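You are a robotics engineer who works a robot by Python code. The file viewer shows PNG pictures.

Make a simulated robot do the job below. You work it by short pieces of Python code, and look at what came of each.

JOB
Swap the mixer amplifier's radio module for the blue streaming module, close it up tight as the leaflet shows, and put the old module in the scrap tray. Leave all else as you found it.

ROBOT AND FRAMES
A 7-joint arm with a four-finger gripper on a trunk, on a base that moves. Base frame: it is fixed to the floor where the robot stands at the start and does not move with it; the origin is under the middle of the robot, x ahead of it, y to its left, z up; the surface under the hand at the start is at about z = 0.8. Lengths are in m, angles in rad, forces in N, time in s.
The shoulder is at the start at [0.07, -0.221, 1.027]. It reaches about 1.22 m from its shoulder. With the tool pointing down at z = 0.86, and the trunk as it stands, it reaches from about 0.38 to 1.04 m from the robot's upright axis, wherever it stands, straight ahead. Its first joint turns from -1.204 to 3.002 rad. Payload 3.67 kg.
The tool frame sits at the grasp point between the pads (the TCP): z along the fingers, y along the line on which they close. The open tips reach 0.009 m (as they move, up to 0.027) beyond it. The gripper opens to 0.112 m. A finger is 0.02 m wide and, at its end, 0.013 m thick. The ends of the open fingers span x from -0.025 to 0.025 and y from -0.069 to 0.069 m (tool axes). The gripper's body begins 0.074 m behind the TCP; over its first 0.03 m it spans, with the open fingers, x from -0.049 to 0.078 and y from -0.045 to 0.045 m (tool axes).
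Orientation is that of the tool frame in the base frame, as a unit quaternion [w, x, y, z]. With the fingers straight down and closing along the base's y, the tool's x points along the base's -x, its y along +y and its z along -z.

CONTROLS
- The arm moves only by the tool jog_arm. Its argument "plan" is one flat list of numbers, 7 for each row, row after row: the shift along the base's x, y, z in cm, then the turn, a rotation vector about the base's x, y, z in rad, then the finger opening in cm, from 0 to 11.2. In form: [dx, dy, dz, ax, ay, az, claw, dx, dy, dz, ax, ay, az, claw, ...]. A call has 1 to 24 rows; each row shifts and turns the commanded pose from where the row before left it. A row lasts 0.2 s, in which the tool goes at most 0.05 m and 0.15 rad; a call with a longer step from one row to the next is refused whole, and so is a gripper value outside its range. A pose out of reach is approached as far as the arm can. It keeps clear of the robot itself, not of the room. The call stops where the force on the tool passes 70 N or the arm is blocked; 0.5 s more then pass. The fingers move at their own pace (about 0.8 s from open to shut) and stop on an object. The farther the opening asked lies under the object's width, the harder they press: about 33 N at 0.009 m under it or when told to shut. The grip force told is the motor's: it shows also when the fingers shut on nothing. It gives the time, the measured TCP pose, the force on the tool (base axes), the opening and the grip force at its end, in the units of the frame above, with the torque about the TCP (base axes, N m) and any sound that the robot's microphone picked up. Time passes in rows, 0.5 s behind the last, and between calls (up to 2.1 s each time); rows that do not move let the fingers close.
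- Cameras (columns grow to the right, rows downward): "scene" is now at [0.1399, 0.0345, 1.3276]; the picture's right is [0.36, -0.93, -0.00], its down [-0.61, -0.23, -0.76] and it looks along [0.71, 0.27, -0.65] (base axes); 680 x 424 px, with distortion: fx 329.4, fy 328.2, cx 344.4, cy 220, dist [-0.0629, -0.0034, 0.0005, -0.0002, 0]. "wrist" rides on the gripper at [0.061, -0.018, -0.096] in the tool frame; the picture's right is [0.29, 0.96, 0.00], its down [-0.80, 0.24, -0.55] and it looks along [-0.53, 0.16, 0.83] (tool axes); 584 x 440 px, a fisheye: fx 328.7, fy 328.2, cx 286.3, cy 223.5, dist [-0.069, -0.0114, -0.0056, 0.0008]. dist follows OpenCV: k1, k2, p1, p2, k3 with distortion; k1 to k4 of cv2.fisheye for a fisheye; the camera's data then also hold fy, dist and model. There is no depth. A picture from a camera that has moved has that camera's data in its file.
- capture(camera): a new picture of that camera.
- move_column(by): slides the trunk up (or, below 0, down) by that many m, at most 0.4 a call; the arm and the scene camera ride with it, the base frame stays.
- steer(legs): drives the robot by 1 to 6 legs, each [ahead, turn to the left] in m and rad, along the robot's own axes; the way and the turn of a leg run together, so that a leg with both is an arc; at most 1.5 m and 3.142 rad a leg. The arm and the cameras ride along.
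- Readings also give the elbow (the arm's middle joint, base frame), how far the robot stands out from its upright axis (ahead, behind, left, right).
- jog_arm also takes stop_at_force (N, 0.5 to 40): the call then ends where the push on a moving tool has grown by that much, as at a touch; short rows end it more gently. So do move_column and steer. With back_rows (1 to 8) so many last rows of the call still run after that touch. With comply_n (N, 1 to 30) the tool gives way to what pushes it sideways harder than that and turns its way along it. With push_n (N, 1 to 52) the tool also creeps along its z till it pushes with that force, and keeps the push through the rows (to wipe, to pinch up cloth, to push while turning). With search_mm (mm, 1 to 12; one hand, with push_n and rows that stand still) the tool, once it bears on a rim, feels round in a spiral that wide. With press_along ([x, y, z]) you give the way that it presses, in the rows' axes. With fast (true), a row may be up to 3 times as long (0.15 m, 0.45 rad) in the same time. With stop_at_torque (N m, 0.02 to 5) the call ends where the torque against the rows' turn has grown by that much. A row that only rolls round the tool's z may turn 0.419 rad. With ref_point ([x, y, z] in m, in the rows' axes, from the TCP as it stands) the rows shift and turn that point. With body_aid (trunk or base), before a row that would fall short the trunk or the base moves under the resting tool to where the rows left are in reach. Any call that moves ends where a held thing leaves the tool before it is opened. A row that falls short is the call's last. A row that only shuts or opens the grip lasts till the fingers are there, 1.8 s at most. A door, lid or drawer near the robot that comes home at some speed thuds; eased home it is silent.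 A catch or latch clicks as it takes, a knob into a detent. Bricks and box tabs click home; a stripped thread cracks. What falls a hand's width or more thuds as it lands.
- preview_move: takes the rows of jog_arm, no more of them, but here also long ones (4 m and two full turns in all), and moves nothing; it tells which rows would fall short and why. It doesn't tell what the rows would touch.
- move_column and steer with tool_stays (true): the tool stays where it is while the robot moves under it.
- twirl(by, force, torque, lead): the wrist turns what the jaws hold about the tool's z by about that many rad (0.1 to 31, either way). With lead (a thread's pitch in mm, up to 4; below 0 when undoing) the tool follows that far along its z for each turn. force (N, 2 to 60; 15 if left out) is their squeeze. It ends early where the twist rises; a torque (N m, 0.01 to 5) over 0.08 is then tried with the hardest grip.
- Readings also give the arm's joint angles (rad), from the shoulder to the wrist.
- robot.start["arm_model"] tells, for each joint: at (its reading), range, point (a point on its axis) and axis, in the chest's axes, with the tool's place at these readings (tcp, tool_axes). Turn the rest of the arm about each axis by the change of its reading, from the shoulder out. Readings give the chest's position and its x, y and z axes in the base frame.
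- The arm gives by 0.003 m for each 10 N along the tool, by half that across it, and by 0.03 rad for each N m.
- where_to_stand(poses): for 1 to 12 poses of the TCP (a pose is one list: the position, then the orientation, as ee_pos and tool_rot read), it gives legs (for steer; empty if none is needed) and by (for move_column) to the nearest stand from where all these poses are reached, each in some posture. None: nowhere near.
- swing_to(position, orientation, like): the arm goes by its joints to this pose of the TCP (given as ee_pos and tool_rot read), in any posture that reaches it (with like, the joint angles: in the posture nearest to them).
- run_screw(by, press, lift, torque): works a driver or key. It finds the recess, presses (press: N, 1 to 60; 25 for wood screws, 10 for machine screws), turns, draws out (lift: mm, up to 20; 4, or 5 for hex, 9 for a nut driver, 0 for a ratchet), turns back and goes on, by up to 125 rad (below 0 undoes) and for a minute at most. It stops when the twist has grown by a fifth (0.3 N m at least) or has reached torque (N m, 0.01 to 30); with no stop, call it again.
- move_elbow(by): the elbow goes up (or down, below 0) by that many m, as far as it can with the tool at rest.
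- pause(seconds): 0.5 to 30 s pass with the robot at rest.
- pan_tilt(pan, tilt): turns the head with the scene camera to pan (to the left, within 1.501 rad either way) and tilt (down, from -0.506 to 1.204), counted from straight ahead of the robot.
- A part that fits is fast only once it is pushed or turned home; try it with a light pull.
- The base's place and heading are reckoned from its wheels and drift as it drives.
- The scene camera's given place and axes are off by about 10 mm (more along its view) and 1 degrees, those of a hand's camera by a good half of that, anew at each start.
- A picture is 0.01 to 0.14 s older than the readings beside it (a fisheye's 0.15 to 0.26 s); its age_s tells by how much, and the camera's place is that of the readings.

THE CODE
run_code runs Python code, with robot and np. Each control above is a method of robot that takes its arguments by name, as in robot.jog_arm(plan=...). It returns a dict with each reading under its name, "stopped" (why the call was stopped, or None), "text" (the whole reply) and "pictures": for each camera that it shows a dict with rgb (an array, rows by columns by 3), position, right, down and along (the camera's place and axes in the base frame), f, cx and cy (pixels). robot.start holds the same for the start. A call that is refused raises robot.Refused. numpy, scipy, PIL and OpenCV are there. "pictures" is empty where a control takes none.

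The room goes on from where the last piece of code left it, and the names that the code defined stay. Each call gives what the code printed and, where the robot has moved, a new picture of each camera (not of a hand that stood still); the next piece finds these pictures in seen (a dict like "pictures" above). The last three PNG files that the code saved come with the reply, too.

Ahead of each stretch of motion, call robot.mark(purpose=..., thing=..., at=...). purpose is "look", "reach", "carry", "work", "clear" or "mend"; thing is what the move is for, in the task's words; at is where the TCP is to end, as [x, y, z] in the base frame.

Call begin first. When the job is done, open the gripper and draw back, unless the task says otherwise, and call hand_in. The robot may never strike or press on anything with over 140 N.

Request:
begin()

```text
The code runs in /workdir/runs/start0.
clock: 0.0
ee_pos: [0.2994, 0.3225, 1.0766]
tool_rot: [0.0, 0.001, 1.0, 0.0]
wrist_force: [-0.6, 0.0, 0.1]
torque: [-0.02, 0.0, -0.03]
opening: 0.1118
grasp_force: 0.0
joint angles: [2.086, -0.145, 1.815, 1.88, 2.103, 1.557, -1.056]
elbow: [0.511, -0.1096, 1.287]
trunk travel left (down, up): [-0.475, 0.365]
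robot x, y, heading: [-0.0035, 0.0001, 0.001]
stands out: [0.606, 0.28, 0.401, 0.3]
chest position: [0.0006, -0.0009, 1.0269]
chest axes: [[1.0, 0.0, -0.0002], [0.0, 1.0, 0.0], [0.0002, 0.0, 1.0]]
head pan, tilt: [0.368, 0.707]
at 0 s; pictures: scene, wrist
```

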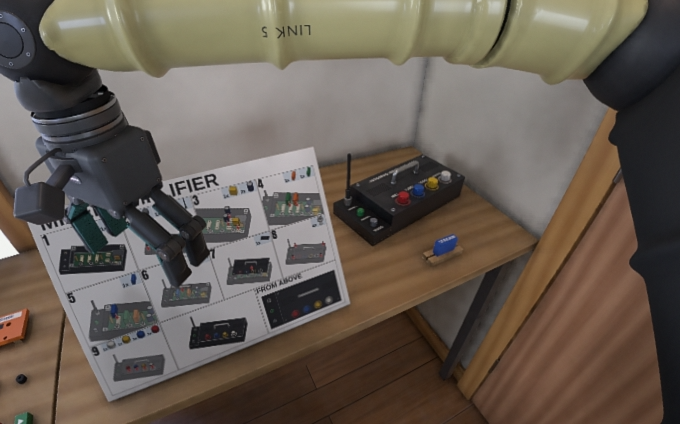

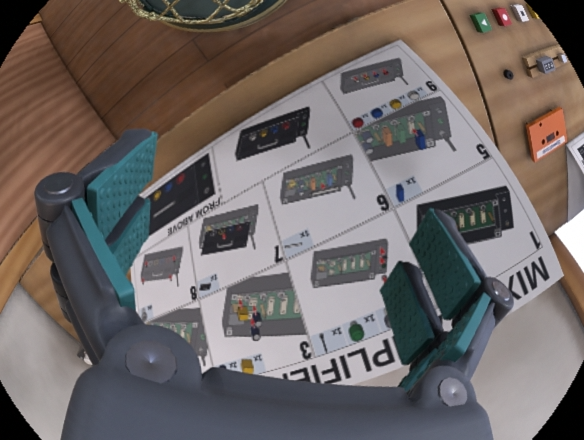

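```python
from PIL import Image
import cv2
print(robot.start.keys())
for k,v in robot.start['pictures'].items():
    print(k,{a:(b if a!='rgb' else b.shape) for a,b in v.items()})
print(robot.start['arm_model'])
def save(img,name,crop=None,s=2):
    if crop is not None:
        x0,y0,x1,y1=crop
        img=img[y0:y1,x0:x1]
    img=cv2.resize(img,None,fx=s,fy=s,interpolation=cv2.INTER_CUBIC)
    Image.fromarray(img).save(name)
P=robot.start['pictures']
save(P['scene']['rgb'],'a.png',(20,130,360,410),4)
save(P['scene']['rgb'],'b.png',(320,130,540,290),6)
save(np.ascontiguousarray(P['wrist']['rgb'][::-1,::-1]),'c.png',None,2.5)
```

```text
dict_keys(['stopped', 'text', 'clock', 'ee_pos', 'tool_rot', 'wrist_force', 'torque', 'opening', 'grasp_force', 'joint angles', 'elbow', 'trunk travel left (down, up)', 'robot x, y, heading', 'stands out', 'chest position', 'chest axes', 'head pan, tilt', 'pictures', 'arm_model'])
scene {'position': array([0.1399, 0.0345, 1.3276]), 'right': array([ 3.592e-01, -9.332e-01, -1.000e-04]), 'down': array([-0.6066, -0.2335, -0.7599]), 'along': array([ 0.7092,  0.273 , -0.65  ]), 'f': 329.4, 'cx': 344.4, 'cy': 220.0, 'fy': 328.2, 'dist': array([-0.0629, -0.0034,  0.0005, -0.0002,  0.    ]), 'model': 'radial', 'age_s': 0.067, 'rgb': (424, 680, 3)}
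wrist {'position': array([0.2393, 0.3039, 1.1721]), 'right': array([-0.2881,  0.9576,  0.001 ]), 'down': array([0.7968, 0.2392, 0.5548]), 'along': array([ 0.531 ,  0.1607, -0.832 ]), 'f': 328.7, 'cx': 286.3, 'cy': 223.5, 'fy': 328.2, 'dist': array([-0.069 , -0.0114, -0.0056,  0.0008]), 'model': 'fisheye', 'age_s': 0.211, 'rgb': (440, 584, 3)}
{'at': [2.08637, -0.14556, 1.81549, 1.88007, 2.1033, 1.55701, -1.05592], 'range': [[-1.15192, 2.96706], [-0.40143, 2.56563], [-2.56563, 2.56563], [0.03491, 2.51327], [-2.86234, 2.86234], [-2.00713, 2.00713], [-3.00197, 3.00197]], 'point': [[0.0698, -0.1361, 0.0001], [0.0698, -0.2215, 0.0001], [0.2041, -0.1988, 0.0762], [0.5086, -0.1109, 0.259], [0.4602, 0.0385, 0.2754], [0.2995, 0.3225, 0.2709], [0.2995, 0.3225, 0.2159]], 'axis': [[0.0, -1.0, 0.0], [0.4931, 0.0, -0.8699], [0.8607, 0.1451, 0.4879], [-0.4479, -0.2397, 0.8614], [-0.4924, 0.8702, -0.0139], [-0.8703, -0.4925, -0.0002], [0.0002, 0.0001, -1.0]], 'slides': [False, False, False, False, False, False, False], 'tcp': [0.2996, 0.3225, 0.0494], 'tool_axes': [[-1.0, 0.0, -0.0002], [0.0, 1.0, 0.0001], [0.0002, 0.0001, -1.0]]}
at 0 s; pictures: a.png, b.png, c.png
```

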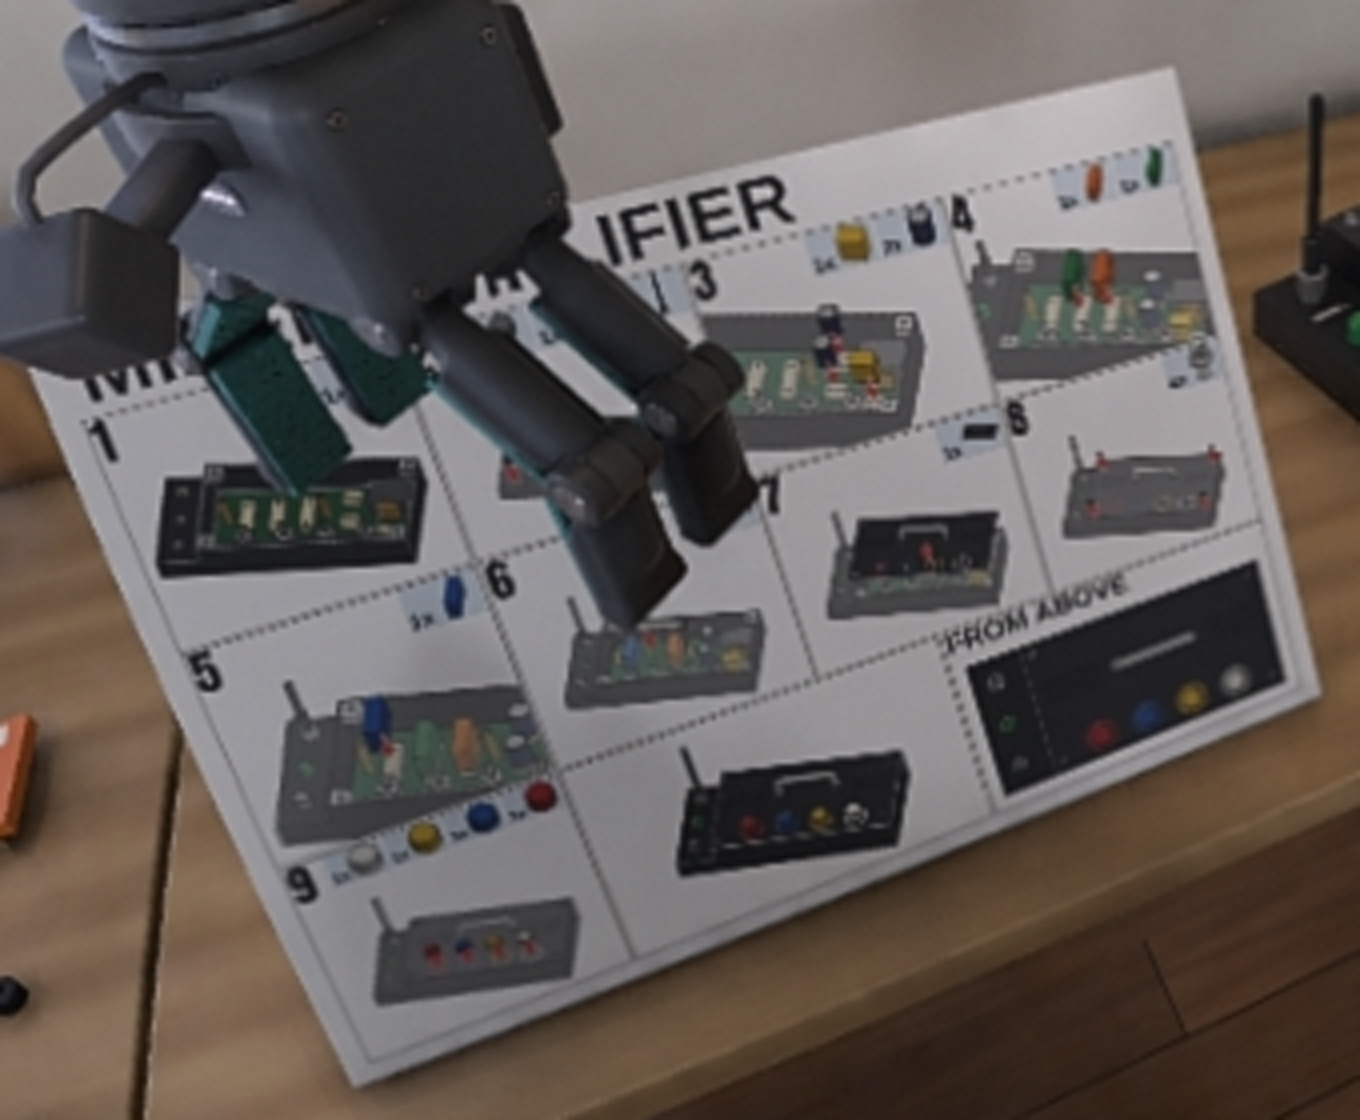

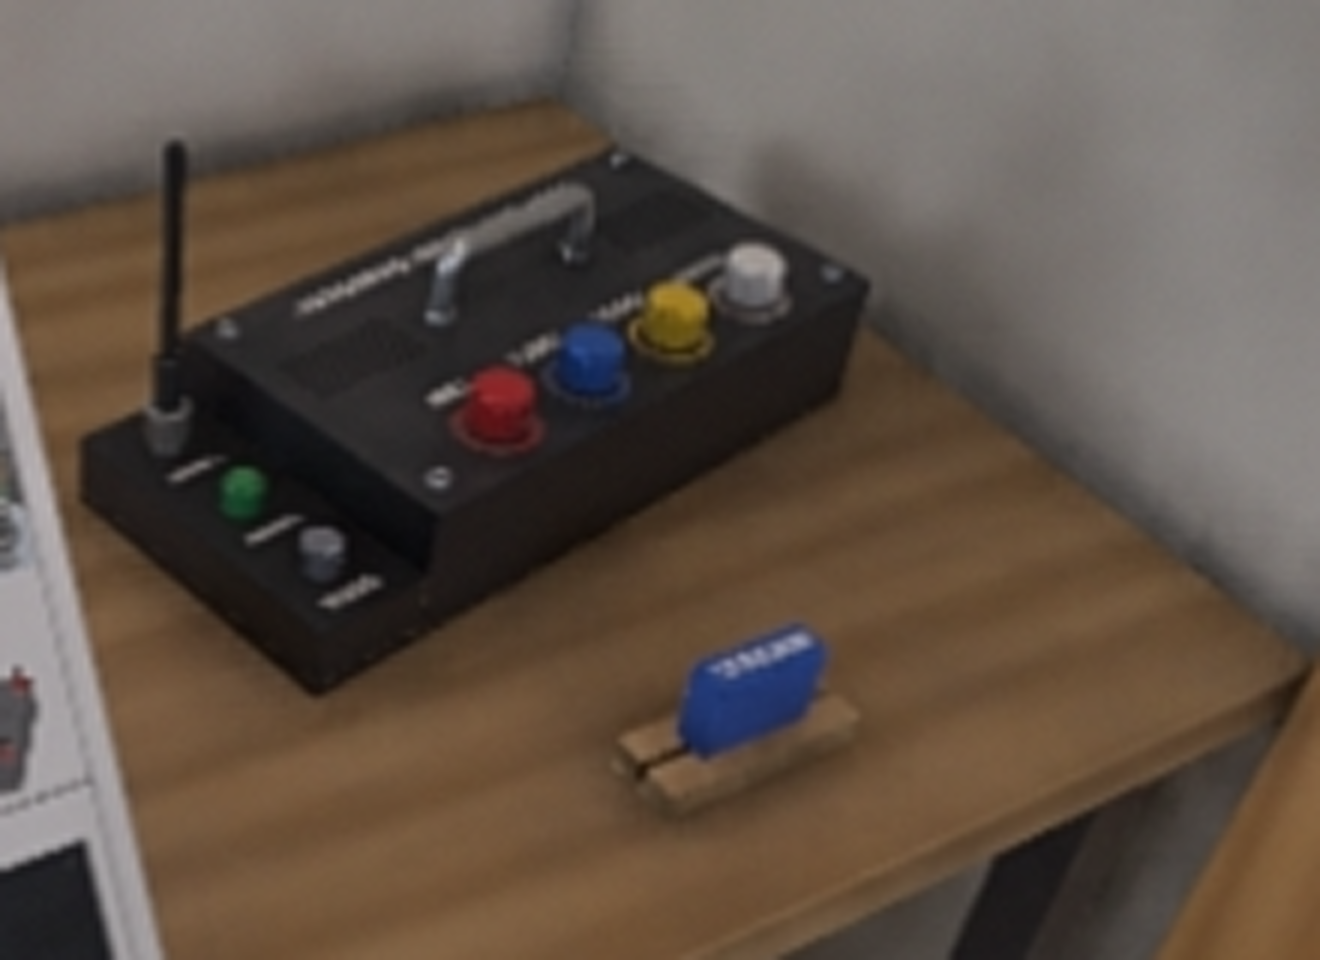

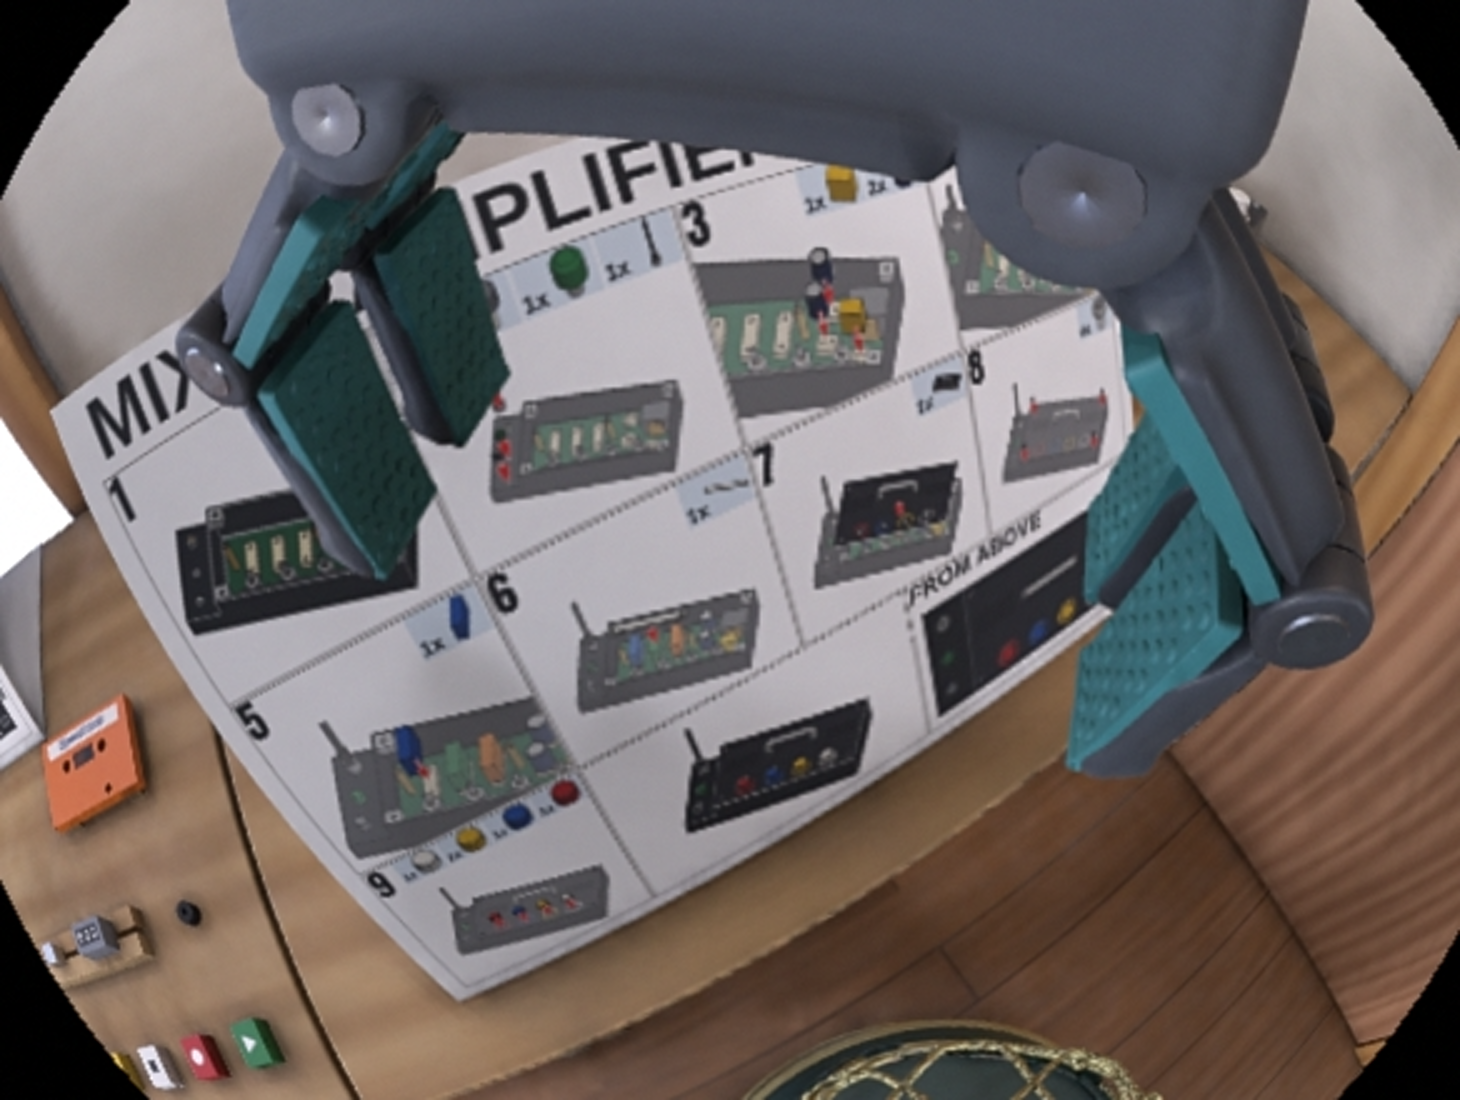

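```python
robot.mark(purpose="look", thing="scrap tray and screwdriver", at=[0.2994,0.3225,1.0766])
r=robot.pan_tilt(pan=1.3,tilt=0.65)
print(r['text'])
for k,v in r['pictures'].items():
    print(k,{a:(b if a!='rgb' else b.shape) for a,b in v.items()})
```

```text
clock: 1.6
ee_pos: [0.2994, 0.3225, 1.0767]
tool_rot: [0.0, 0.001, 1.0, 0.0]
wrist_force: [0.5, -0.6, 1.0]
torque: [0.0, 0.01, 0.0]
opening: 0.1118
grasp_force: 0.1
joint angles: [2.086, -0.145, 1.815, 1.88, 2.103, 1.557, -1.056]
elbow: [0.511, -0.1096, 1.287]
trunk travel left (down, up): [-0.475, 0.365]
robot x, y, heading: [-0.0035, 0.0001, 0.001]
stands out: [0.606, 0.28, 0.401, 0.3]
chest position: [0.0006, -0.0009, 1.0269]
chest axes: [[1.0, 0.0, -0.0001], [0.0, 1.0, 0.0], [0.0001, 0.0, 1.0]]
head pan, tilt: [1.3, 0.649]
at 2 s; pictures: scene, wrist
```

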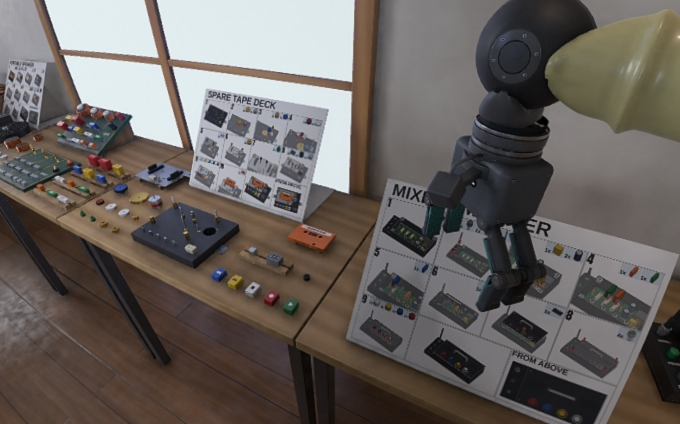

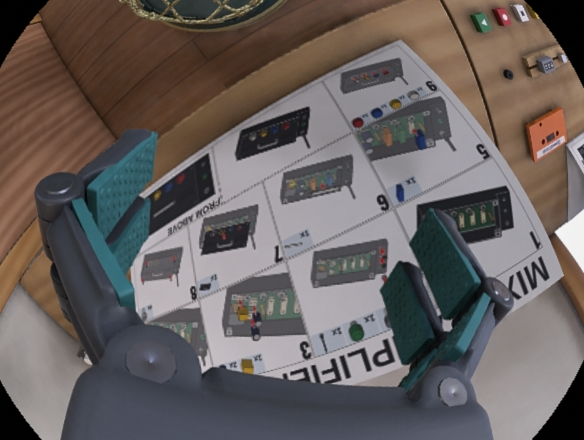

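```python
print(seen.keys())
S1=seen['scene']
print({a:(b if a!='rgb' else b.shape) for a,b in S1.items()})
save(S1['rgb'],'a.png',(0,40,220,260),6)
save(S1['rgb'],'b.png',(340,170,680,424),4)
save(S1['rgb'],'c.png',(120,80,360,330),5)
```

```text
dict_keys(['scene', 'wrist'])
{'position': array([0.0766, 0.0952, 1.3334]), 'right': array([ 9.636e-01, -2.675e-01, -1.000e-04]), 'down': array([-0.1617, -0.582 , -0.797 ]), 'along': array([ 0.2131,  0.7679, -0.604 ]), 'f': 329.4, 'cx': 344.4, 'cy': 220.0, 'fy': 328.2, 'dist': array([-0.0629, -0.0034,  0.0005, -0.0002,  0.    ]), 'model': 'radial', 'age_s': 0.08, 'rgb': (424, 680, 3)}
at 2 s; pictures: a.png, b.png, c.png
```

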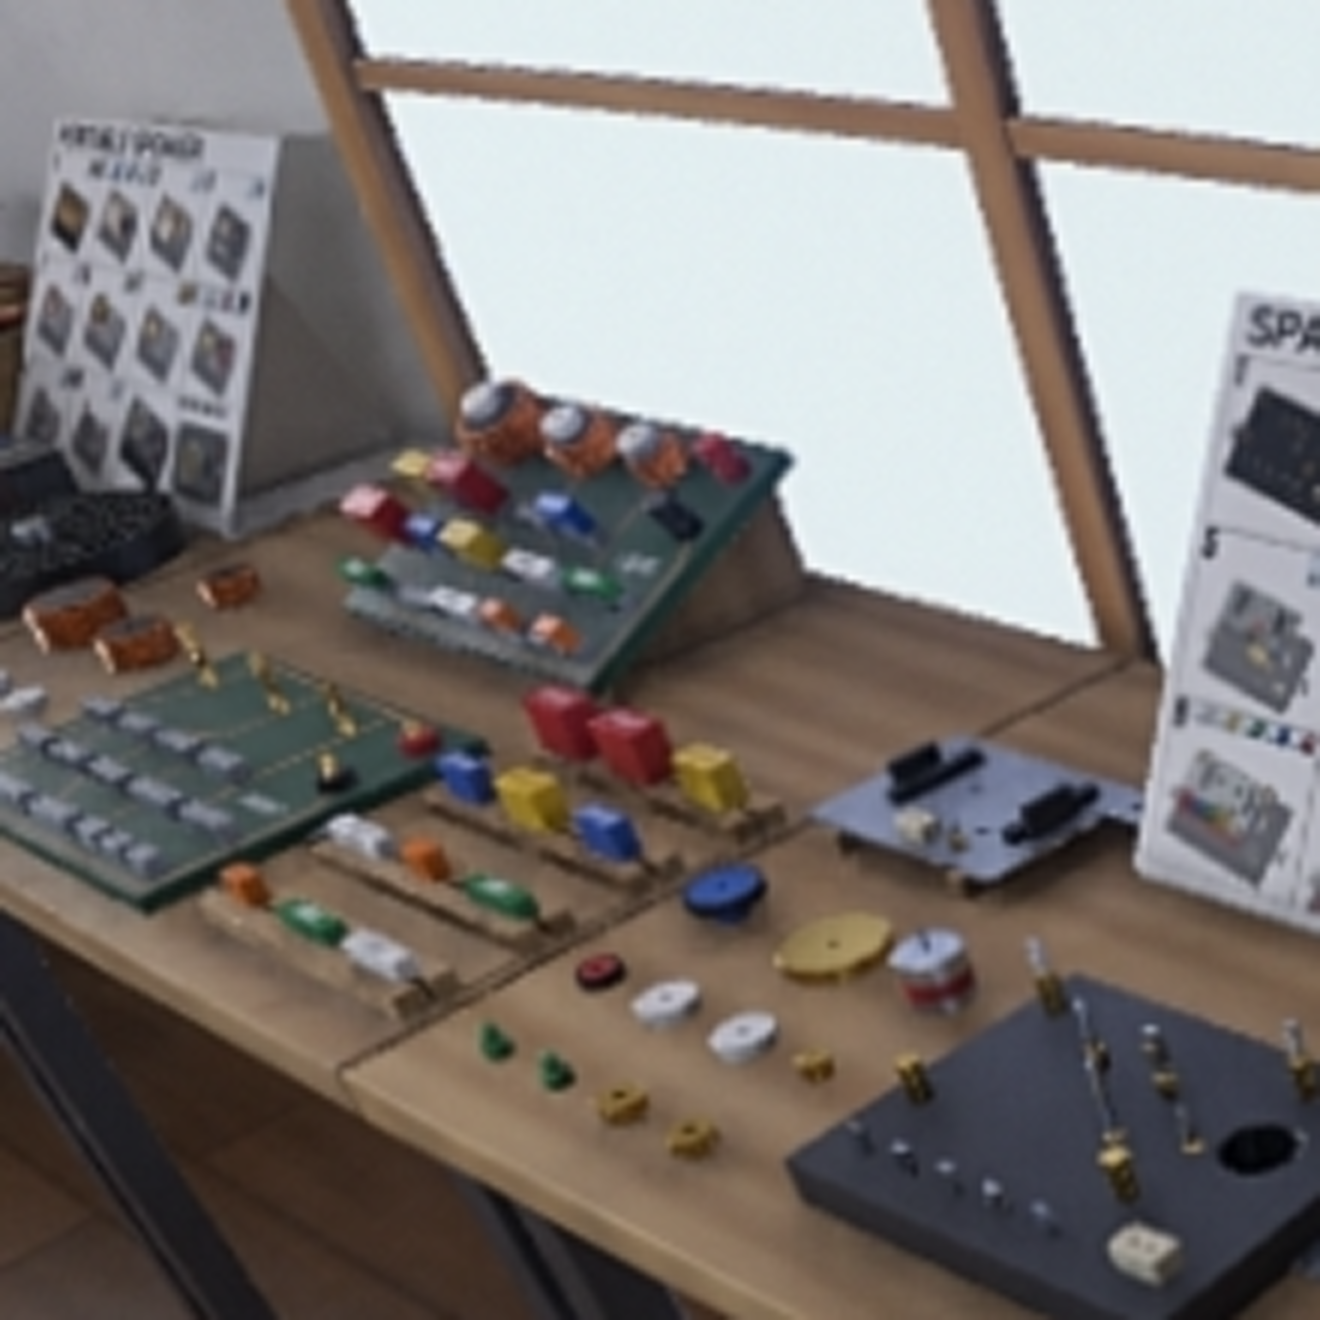

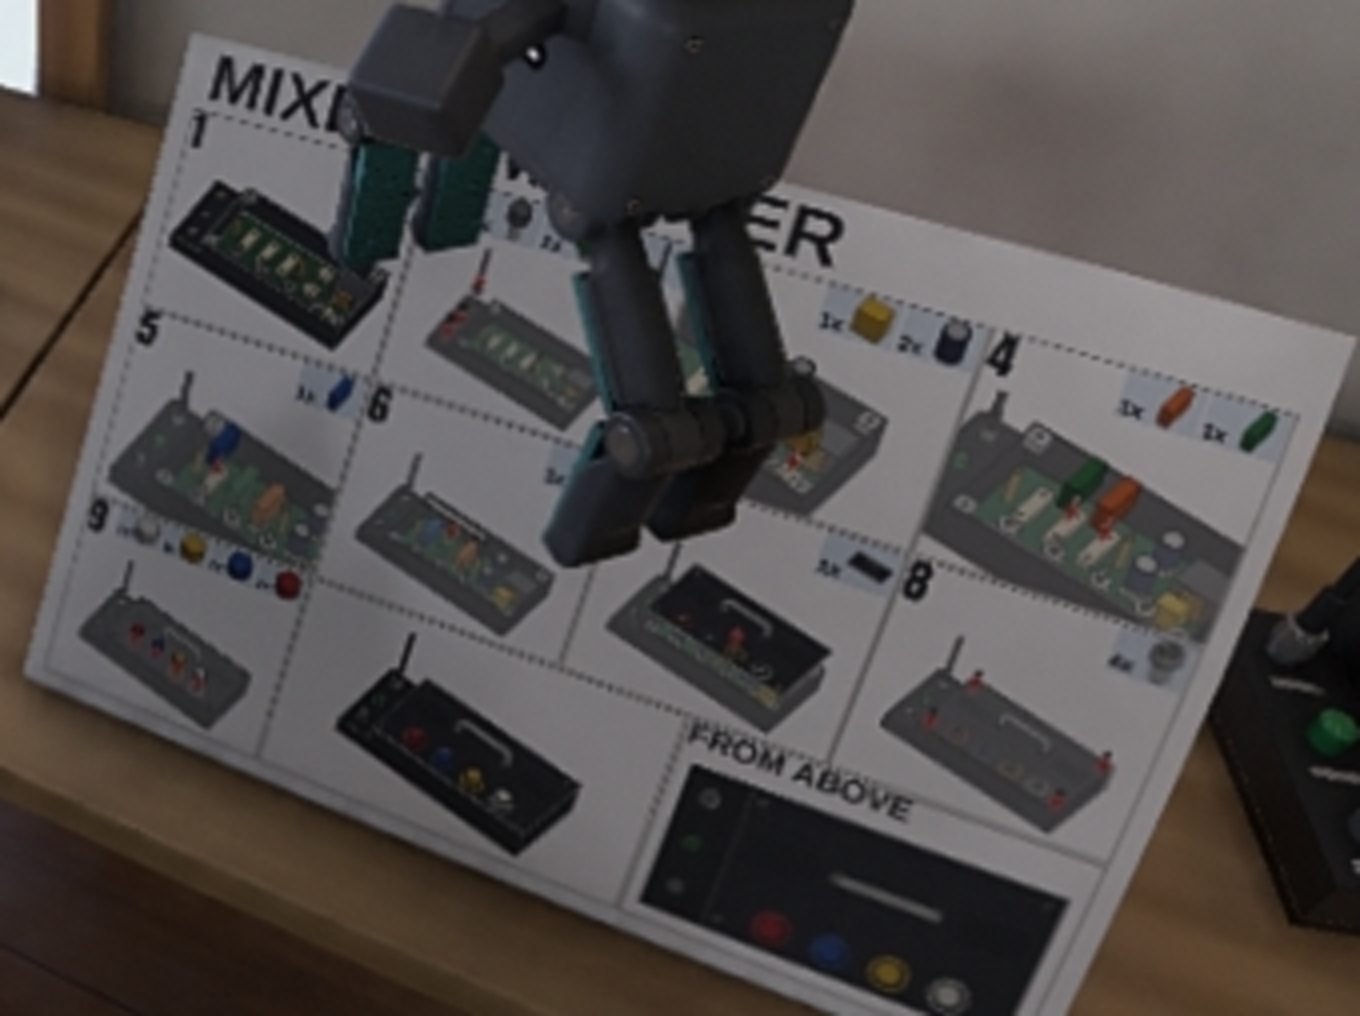

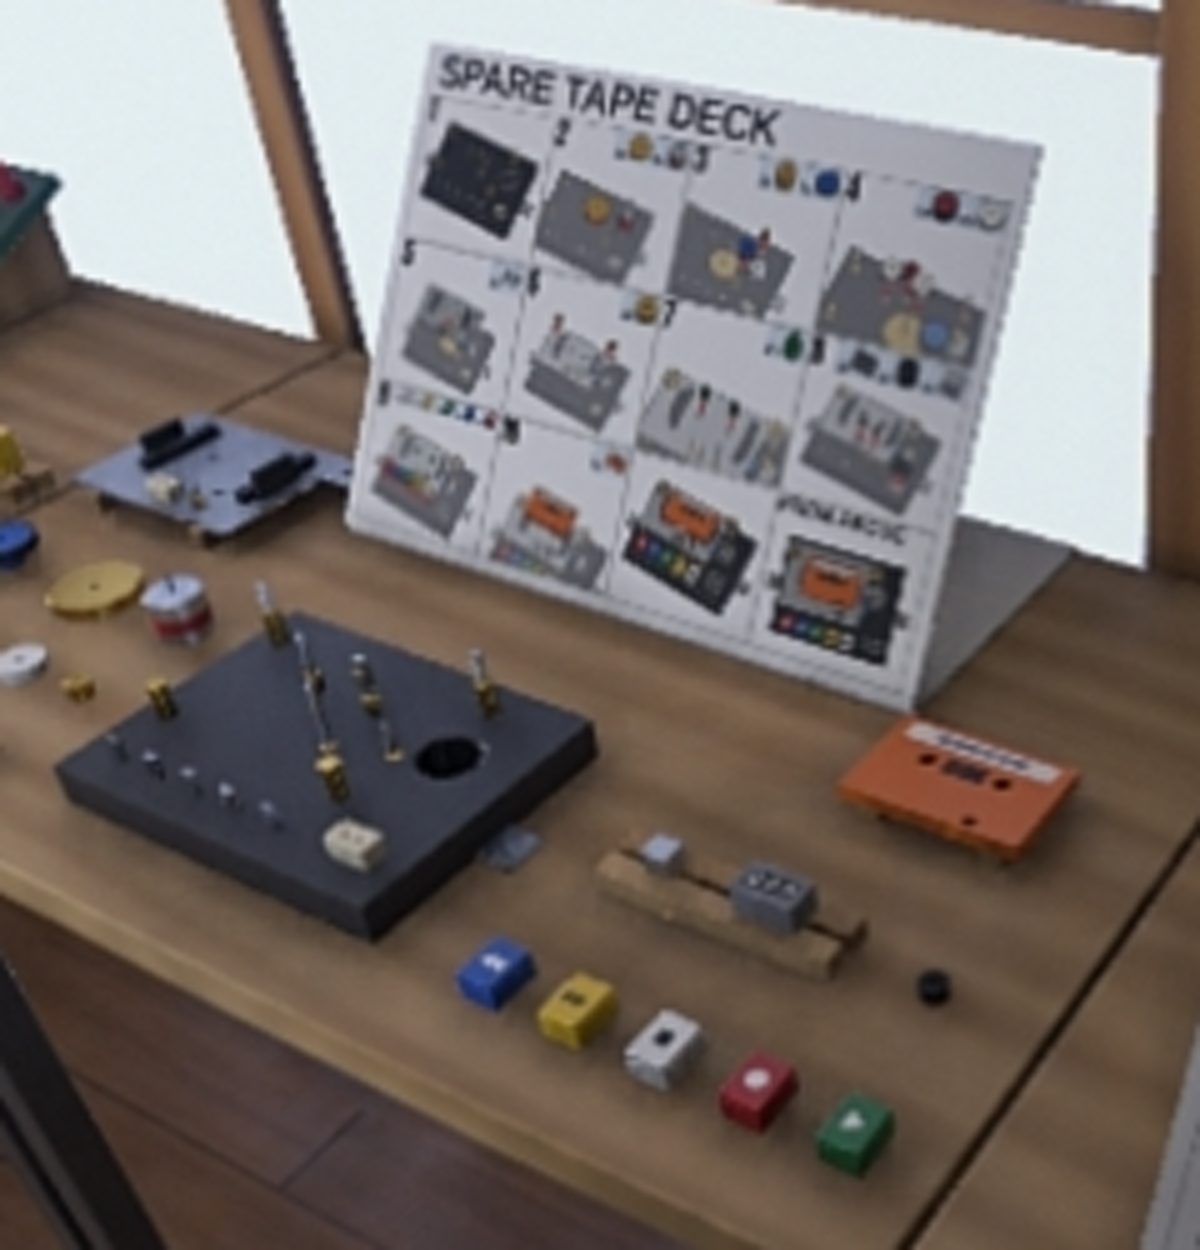

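```python
from scipy.spatial.transform import Rotation as Rot
def ray(c,u,v):
    K=np.array([[c['f'],0,c['cx']],[0,c['fy'],c['cy']],[0,0,1.]])
    p=np.array([[[u,v]]],float)
    if c['model']=='fisheye':
        q=cv2.fisheye.undistortPoints(p,K,np.array(c['dist'],float))[0,0]
    else:
        q=cv2.undistortPointsIter(p,K,np.array(c['dist'],float),None,None,(3,50,1e-9))[0,0] if hasattr(cv2,'undistortPointsIter') else cv2.undistortPoints(p,K,np.array(c['dist'],float))[0,0]
    d=q[0]*c['right']+q[1]*c['down']+c['along']
    return d/np.linalg.norm(d)
def onz(c,u,v,z):
    d=ray(c,u,v); t=(z-c['position'][2])/d[2]
    return c['position']+t*d
def proj(c,P):
    P=np.atleast_2d(np.array(P,float))-c['position']
    X=np.stack([P@c['right'],P@c['down'],P@c['along']],1)
    if c['model']=='fisheye':
        r=np.hypot(X[:,0],X[:,1]); th=np.arctan2(r,X[:,2]); k=c['dist']
        td=th*(1+k[0]*th**2+k[1]*th**4+k[2]*th**6+k[3]*th**8)
        x=X[:,0]/np.maximum(r,1e-12)*td; y=X[:,1]/np.maximum(r,1e-12)*td
    else:
        x0=X[:,0]/X[:,2]; y0=X[:,1]/X[:,2]; r2=x0**2+y0**2; k=c['dist']
        g=1+k[0]*r2+k[1]*r2**2+k[4]*r2**3
        x=x0*g+2*k[2]*x0*y0+k[3]*(r2+2*x0**2); y=y0*g+k[2]*(r2+2*y0**2)+2*k[3]*x0*y0
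    return np.stack([c['f']*x+c['cx'],c['fy']*y+c['cy']],1)
def tri(obs):
    A=np.zeros((3,3)); b=np.zeros(3)
    for c,u,v in obs:
        d=ray(c,u,v); M=np.eye(3)-np.outer(d,d); A+=M; b+=M@c['position']
    X=np.linalg.solve(A,b)
    return X,[np.round(proj(c,X)[0]-[u,v],1) for c,u,v in obs]
np.set_printoptions(precision=4,suppress=True,linewidth=150)
S0=robot.start['pictures']['scene']; W0=robot.start['pictures']['wrist']
print('leaflet BL',tri([(S0,109,401),(S1,346,340),(W0,401,40)]))
print('leaflet TR',tri([(S0,313,146.5),(S1,678.5,254)]))
for n,(u,v) in dict(table_fr=(538,241),table_br=(413,147),leafBL=(109,401),leafBR=(350,303),amp_fl=(373,246),amp_fr=(460,196),amp_bl=(334,213),blue=(443,257),front=(200,380)).items():
    print(n,onz(S0,u,v,0.8))
for n,(u,v) in dict(gap1=(297,337),gap1b=(378,202),gap2=(57,218),far=(0,188),spk=(38,130)).items():
    print(n,onz(S1,u,v,0.8))
```

```text
leaflet BL (array([0.1823, 0.4409, 0.7821]), [array([7.4, 2.5]), array([ 3.4, -4. ]), array([ 6.8, -5.2])])
leaflet TR (array([0.5694, 0.2543, 1.0681]), [array([0.1, 3.2]), array([ 2.3, -3.4])])
table_fr [ 0.8078 -0.1948  0.8   ]
table_br [1.1517 0.1771 0.8   ]
leafBL [0.1787 0.4417 0.8   ]
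leafBR [0.4913 0.1583 0.8   ]
amp_fl [0.6542 0.1633 0.8   ]
amp_fr [ 0.9226 -0.0011  0.8   ]
amp_bl [0.7316 0.2904 0.8   ]
blue [0.6764 0.0096 0.8   ]
front [0.2641 0.3297 0.8   ]
gap1 [0.0856 0.453  0.8   ]
gap1b [0.3816 0.8307 0.8   ]
gap2 [-0.526   1.0036  0.8   ]
far [-0.8248  1.2667  0.8   ]
spk [-0.9466  1.8484  0.8   ]
at 2 s; pictures: none, as the robot has not moved
```

```python
robot.mark(purpose="look", thing="scrap tray and screwdriver", at=[0.2994,0.3225,1.0766])
r=robot.pan_tilt(pan=-1.45,tilt=0.5)
print(r['text'])
```

```text
clock: 4.5
ee_pos: [0.2994, 0.3225, 1.0767]
tool_rot: [0.0, 0.001, 1.0, 0.0]
wrist_force: [-0.5, -0.2, 1.1]
torque: [-0.02, 0.01, 0.0]
opening: 0.1118
grasp_force: 0.0
joint angles: [2.086, -0.145, 1.815, 1.88, 2.103, 1.557, -1.056]
elbow: [0.511, -0.1096, 1.287]
trunk travel left (down, up): [-0.475, 0.365]
robot x, y, heading: [-0.0035, 0.0001, 0.001]
stands out: [0.606, 0.28, 0.401, 0.3]
chest position: [0.0006, -0.0009, 1.0269]
chest axes: [[1.0, 0.0, -0.0001], [0.0, 1.0, 0.0], [0.0001, 0.0, 1.0]]
head pan, tilt: [-1.449, 0.499]
at 4 s; pictures: scene, wrist
```

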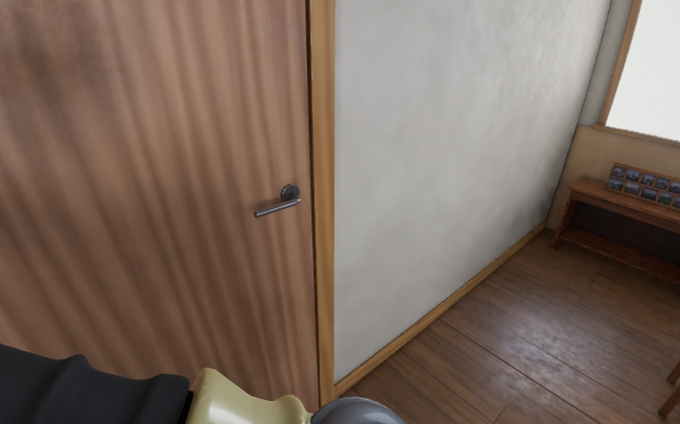

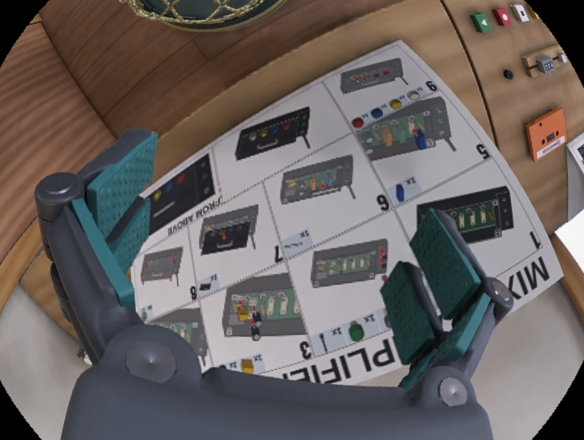

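```python
S2=seen['scene']
robot.mark(purpose="look", thing="scrap tray and screwdriver", at=[-0.04,0.44,1.0766])
r=robot.steer(legs=[[0.0,0.84]])
print(r['text'])
r=robot.pan_tilt(pan=1.5,tilt=0.4)
print(r['text'])
```

```text
clock: 7.1
ee_pos: [-0.038, 0.4379, 1.0763]
tool_rot: [0.001, -0.407, 0.914, 0.0]
wrist_force: [-0.3, -0.1, -0.4]
torque: [0.01, -0.02, -0.01]
opening: 0.1118
grasp_force: 0.0
joint angles: [2.087, -0.147, 1.815, 1.88, 2.103, 1.557, -1.056]
elbow: [0.4235, 0.3022, 1.2866]
trunk travel left (down, up): [-0.475, 0.365]
robot x, y, heading: [-0.0009, -0.0004, 0.838]
stands out: [0.606, 0.28, 0.401, 0.3]
chest position: [0.0007, -0.0009, 1.0269]
chest axes: [[0.6695, 0.7428, -0.0002], [-0.7428, 0.6695, 0.0002], [0.0003, 0.0, 1.0]]
head pan, tilt: [-1.449, 0.499]
clock: 10.1
ee_pos: [-0.0377, 0.438, 1.0762]
tool_rot: [0.0, -0.406, 0.914, 0.0]
wrist_force: [-0.5, 0.2, -0.1]
torque: [-0.01, 0.01, 0.0]
opening: 0.1118
grasp_force: 0.1
joint angles: [2.086, -0.147, 1.815, 1.88, 2.103, 1.557, -1.056]
elbow: [0.4198, 0.304, 1.286]
trunk travel left (down, up): [-0.475, 0.365]
robot x, y, heading: [-0.0009, -0.0004, 0.836]
stands out: [0.606, 0.28, 0.401, 0.3]
chest position: [0.0005, -0.0008, 1.0269]
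chest axes: [[0.6704, 0.742, -0.0001], [-0.742, 0.6704, 0.0], [0.0001, 0.0001, 1.0]]
head pan, tilt: [1.499, 0.401]
at 10 s; pictures: scene, wrist
```

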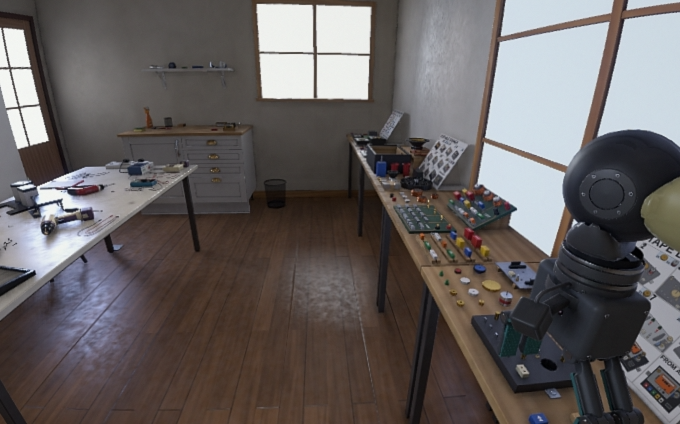

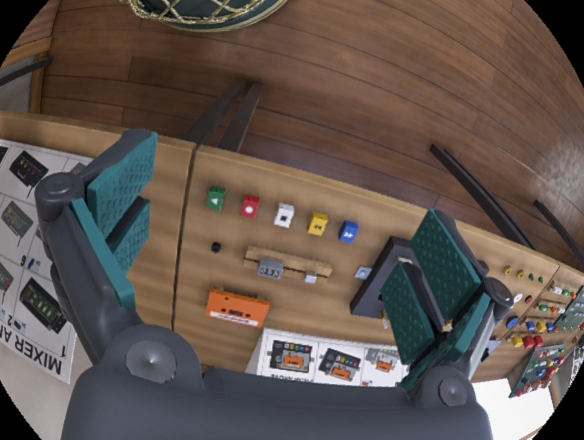

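```python
S3=seen['scene']; W3=seen['wrist']
save(S3['rgb'],'a.png',(0,140,220,320),6)
save(S3['rgb'],'b.png',(330,95,520,240),7)
save(S3['rgb'],'c.png',(100,50,300,220),6)
for n,(u,v) in dict(corner=(197,167),edge=(0,300),red=(88,190),drill=(65,218),blk=(15,275)).items():
    print(n,onz(S3,u,v,0.8))
```

```text
corner [-2.4002  1.0396  0.8   ]
edge [-1.2664 -0.0705  0.8   ]
red [-2.3564  0.3509  0.8   ]
drill [-1.9117  0.182   0.8   ]
blk [-1.4175 -0.0264  0.8   ]
at 10 s; pictures: a.png, b.png, c.png
```

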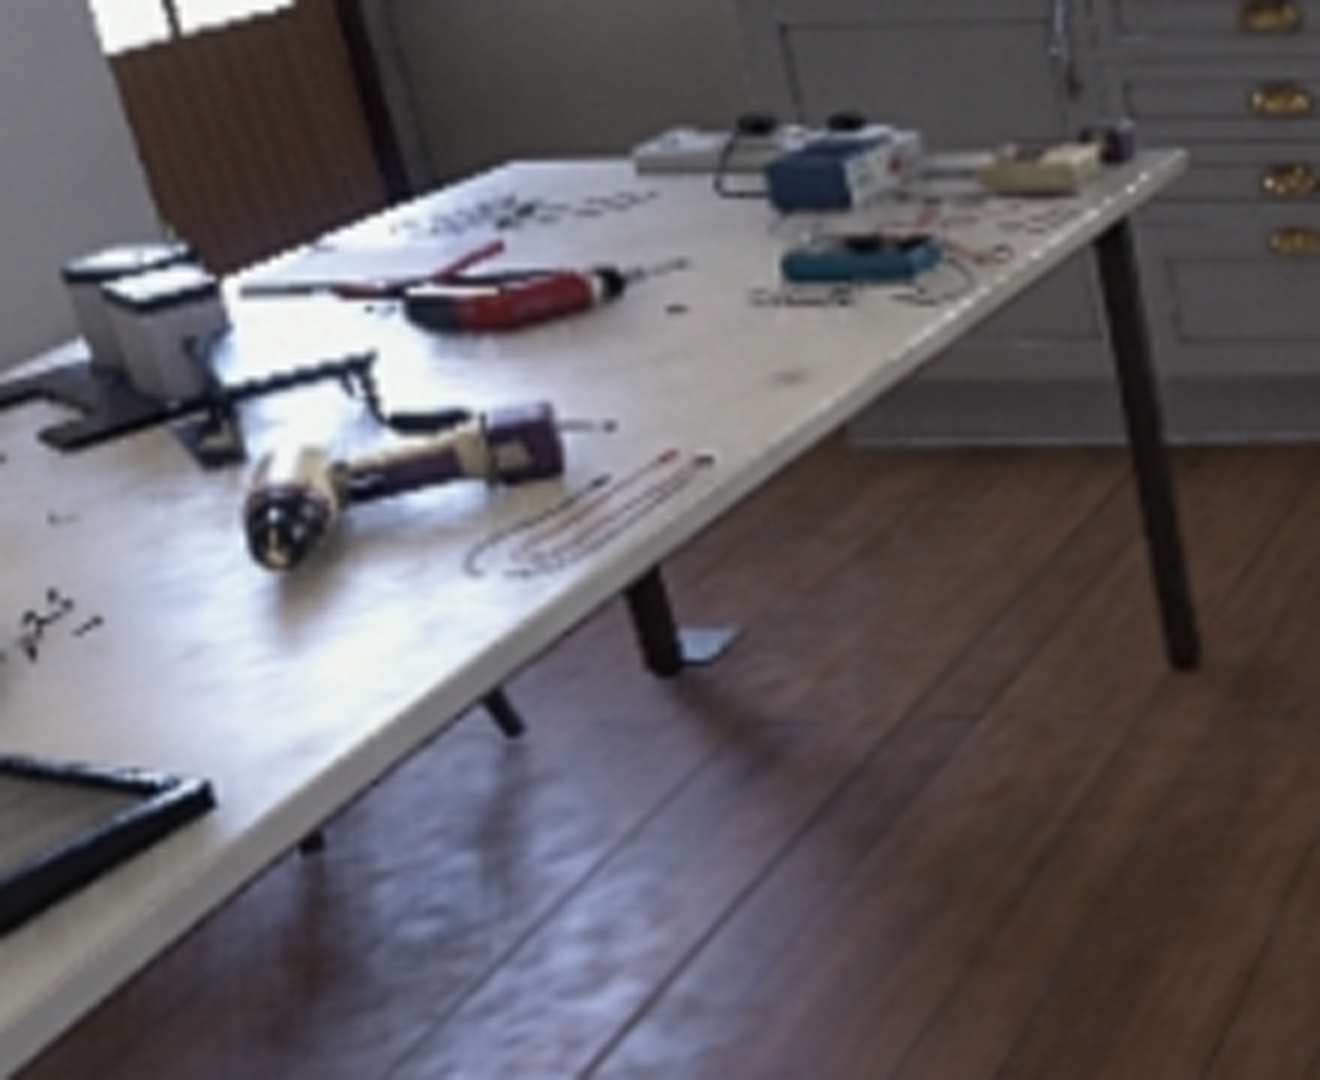

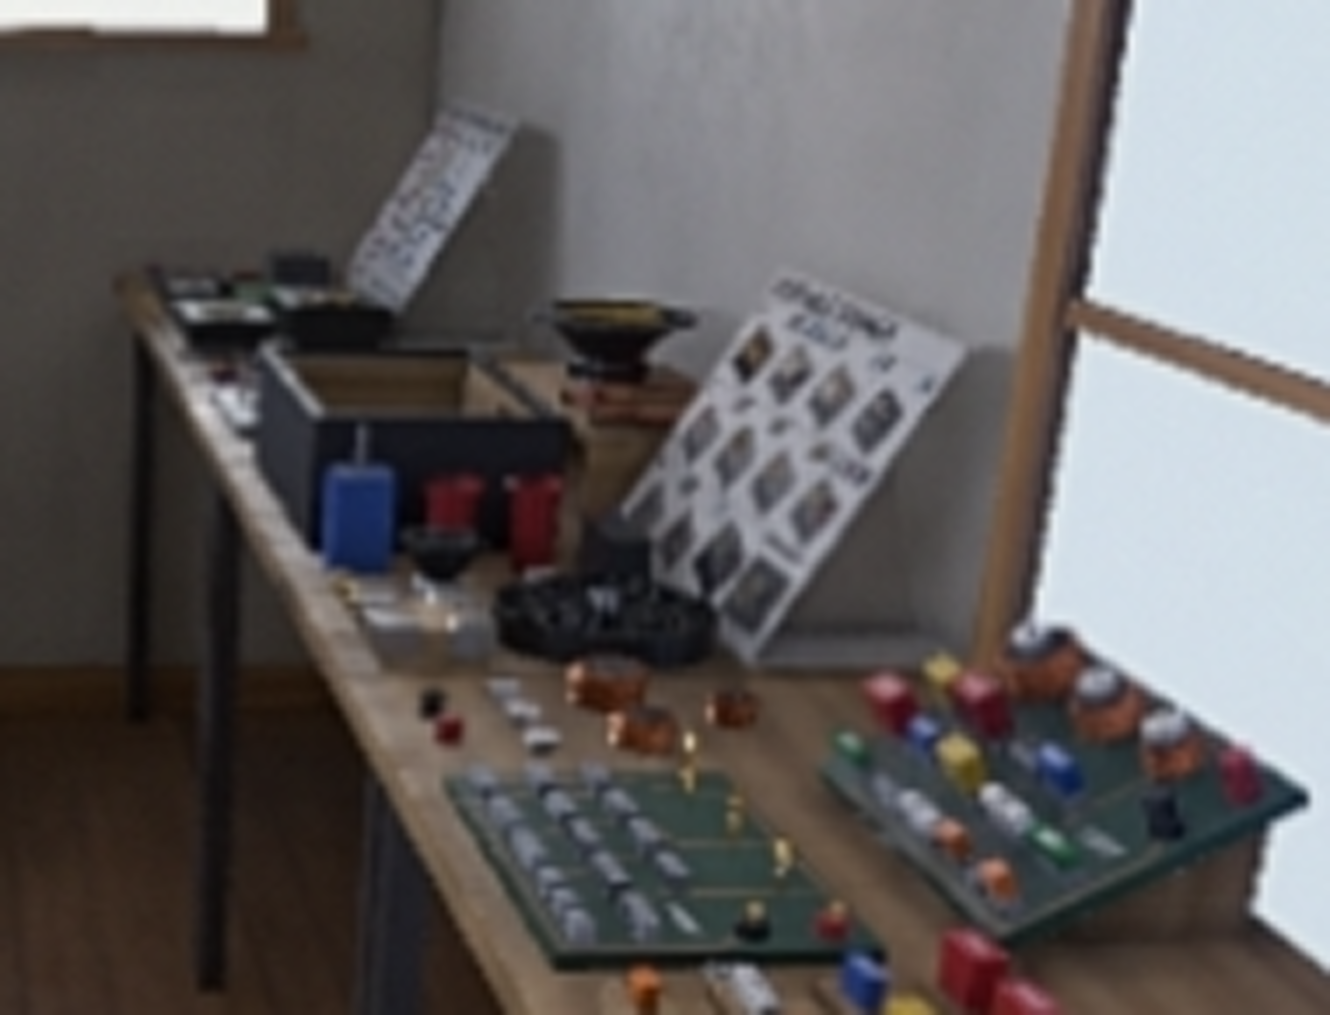

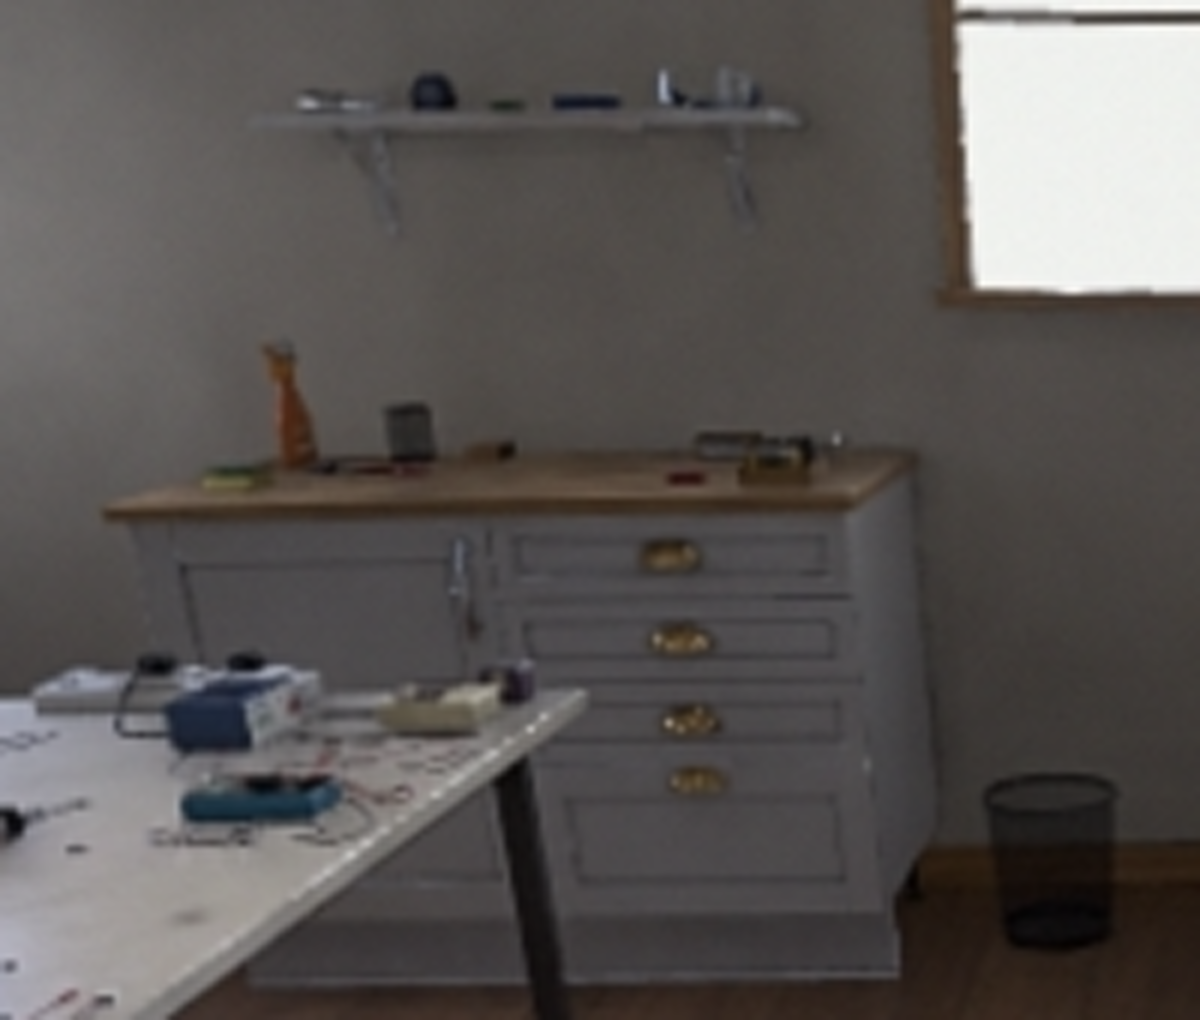

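```python
robot.mark(purpose="look", thing="bench behind the leaflet", at=[-0.04,0.44,1.41])
r=robot.move_column(by=0.33)
r=robot.pan_tilt(pan=-0.3,tilt=0.85)
print(r['text'])
```

```text
clock: 16.7
ee_pos: [-0.0391, 0.439, 1.4074]
tool_rot: [0.0, -0.406, 0.914, 0.0]
wrist_force: [0.9, 0.1, -0.1]
torque: [0.01, -0.01, 0.01]
opening: 0.1118
grasp_force: 0.1
joint angles: [2.087, -0.147, 1.82, 1.876, 2.105, 1.56, -1.056]
elbow: [0.424, 0.3028, 1.6151]
trunk travel left (down, up): [-0.805, 0.035]
robot x, y, heading: [-0.0009, -0.0004, 0.836]
stands out: [0.606, 0.28, 0.401, 0.3]
chest position: [-0.0002, -0.0, 1.3545]
chest axes: [[0.6704, 0.742, -0.0001], [-0.742, 0.6704, 0.0], [0.0001, 0.0001, 1.0]]
head pan, tilt: [-0.302, 0.848]
at 17 s; pictures: scene, wrist
```

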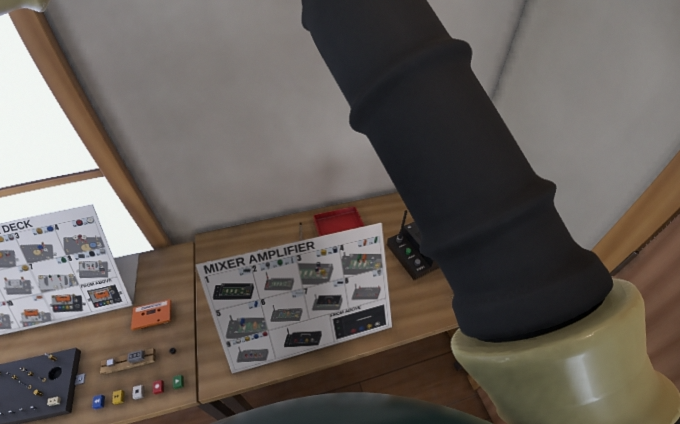

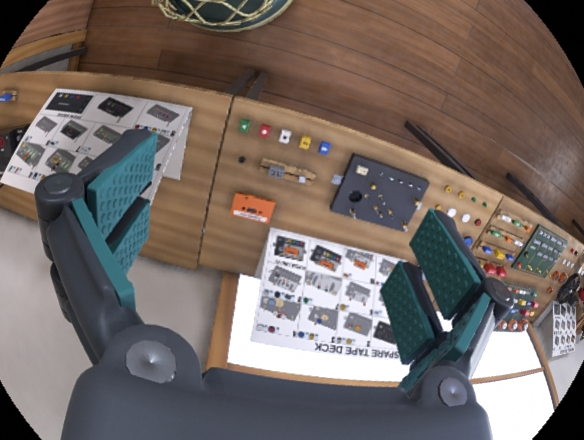

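```python
S4=seen['scene']; W4=seen['wrist']
save(S4['rgb'],'a.png',(270,180,450,290),8)
save(S4['rgb'],'b.png',(190,215,400,380),7)
save(np.ascontiguousarray(W4['rgb'][60:300,0:240][::-1,::-1]),'c.png',None,5)
th=0.836
en=np.array([np.cos(th),np.sin(th),0]); er=np.array([np.sin(th),-np.cos(th),0]); ez=np.array([0,0,1.])
def B(p): 
    p=np.array(p); return np.array([p@er,p@en,p[2]])
def U(r,n,z): return r*er+n*en+z*ez
for n,(u,v) in dict(trayBL=(315,214),trayBR=(356,206),tback=(195,234),tback2=(395,192),slim=(301,238),leafBL=(231,373),leafBR=(392,326),front=(198,403),front2=(450,330),amp=(414,282)).items():
    print(n,B(onz(S4,u,v,0.8)))
print(B(tri([(S4,231,373),(S0,109,401),(S1,346,340),(W0,401,40)])[0]))
print(tri([(S4,381.5,222.5),(S0,313,146.5),(S1,678.5,254)]),B(tri([(S4,381.5,222.5),(S0,313,146.5),(S1,678.5,254)])[0]))
```

```text
trayBL [0.1572 0.8995 0.8   ]
trayBR [0.3051 0.8938 0.8   ]
tback [-0.2468  0.9308  0.8   ]
tback2 [0.4656 0.9193 0.8   ]
slim [0.0881 0.8098 0.8   ]
leafBL [-0.1683  0.4459  0.8   ]
leafBR [0.2554 0.4438 0.8   ]
front [-0.2506  0.3977  0.8   ]
front2 [0.3984 0.3859 0.8   ]
amp [0.3691 0.5499 0.8   ]
[-0.1658  0.4534  0.7747]
(array([0.5915, 0.2643, 1.0557]), [array([0.7, 0.4]), array([0.8, 2.8]), array([ 0.2, -4.5])]) [0.2617 0.5927 1.0557]
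at 17 s; pictures: a.png, b.png, c.png
```

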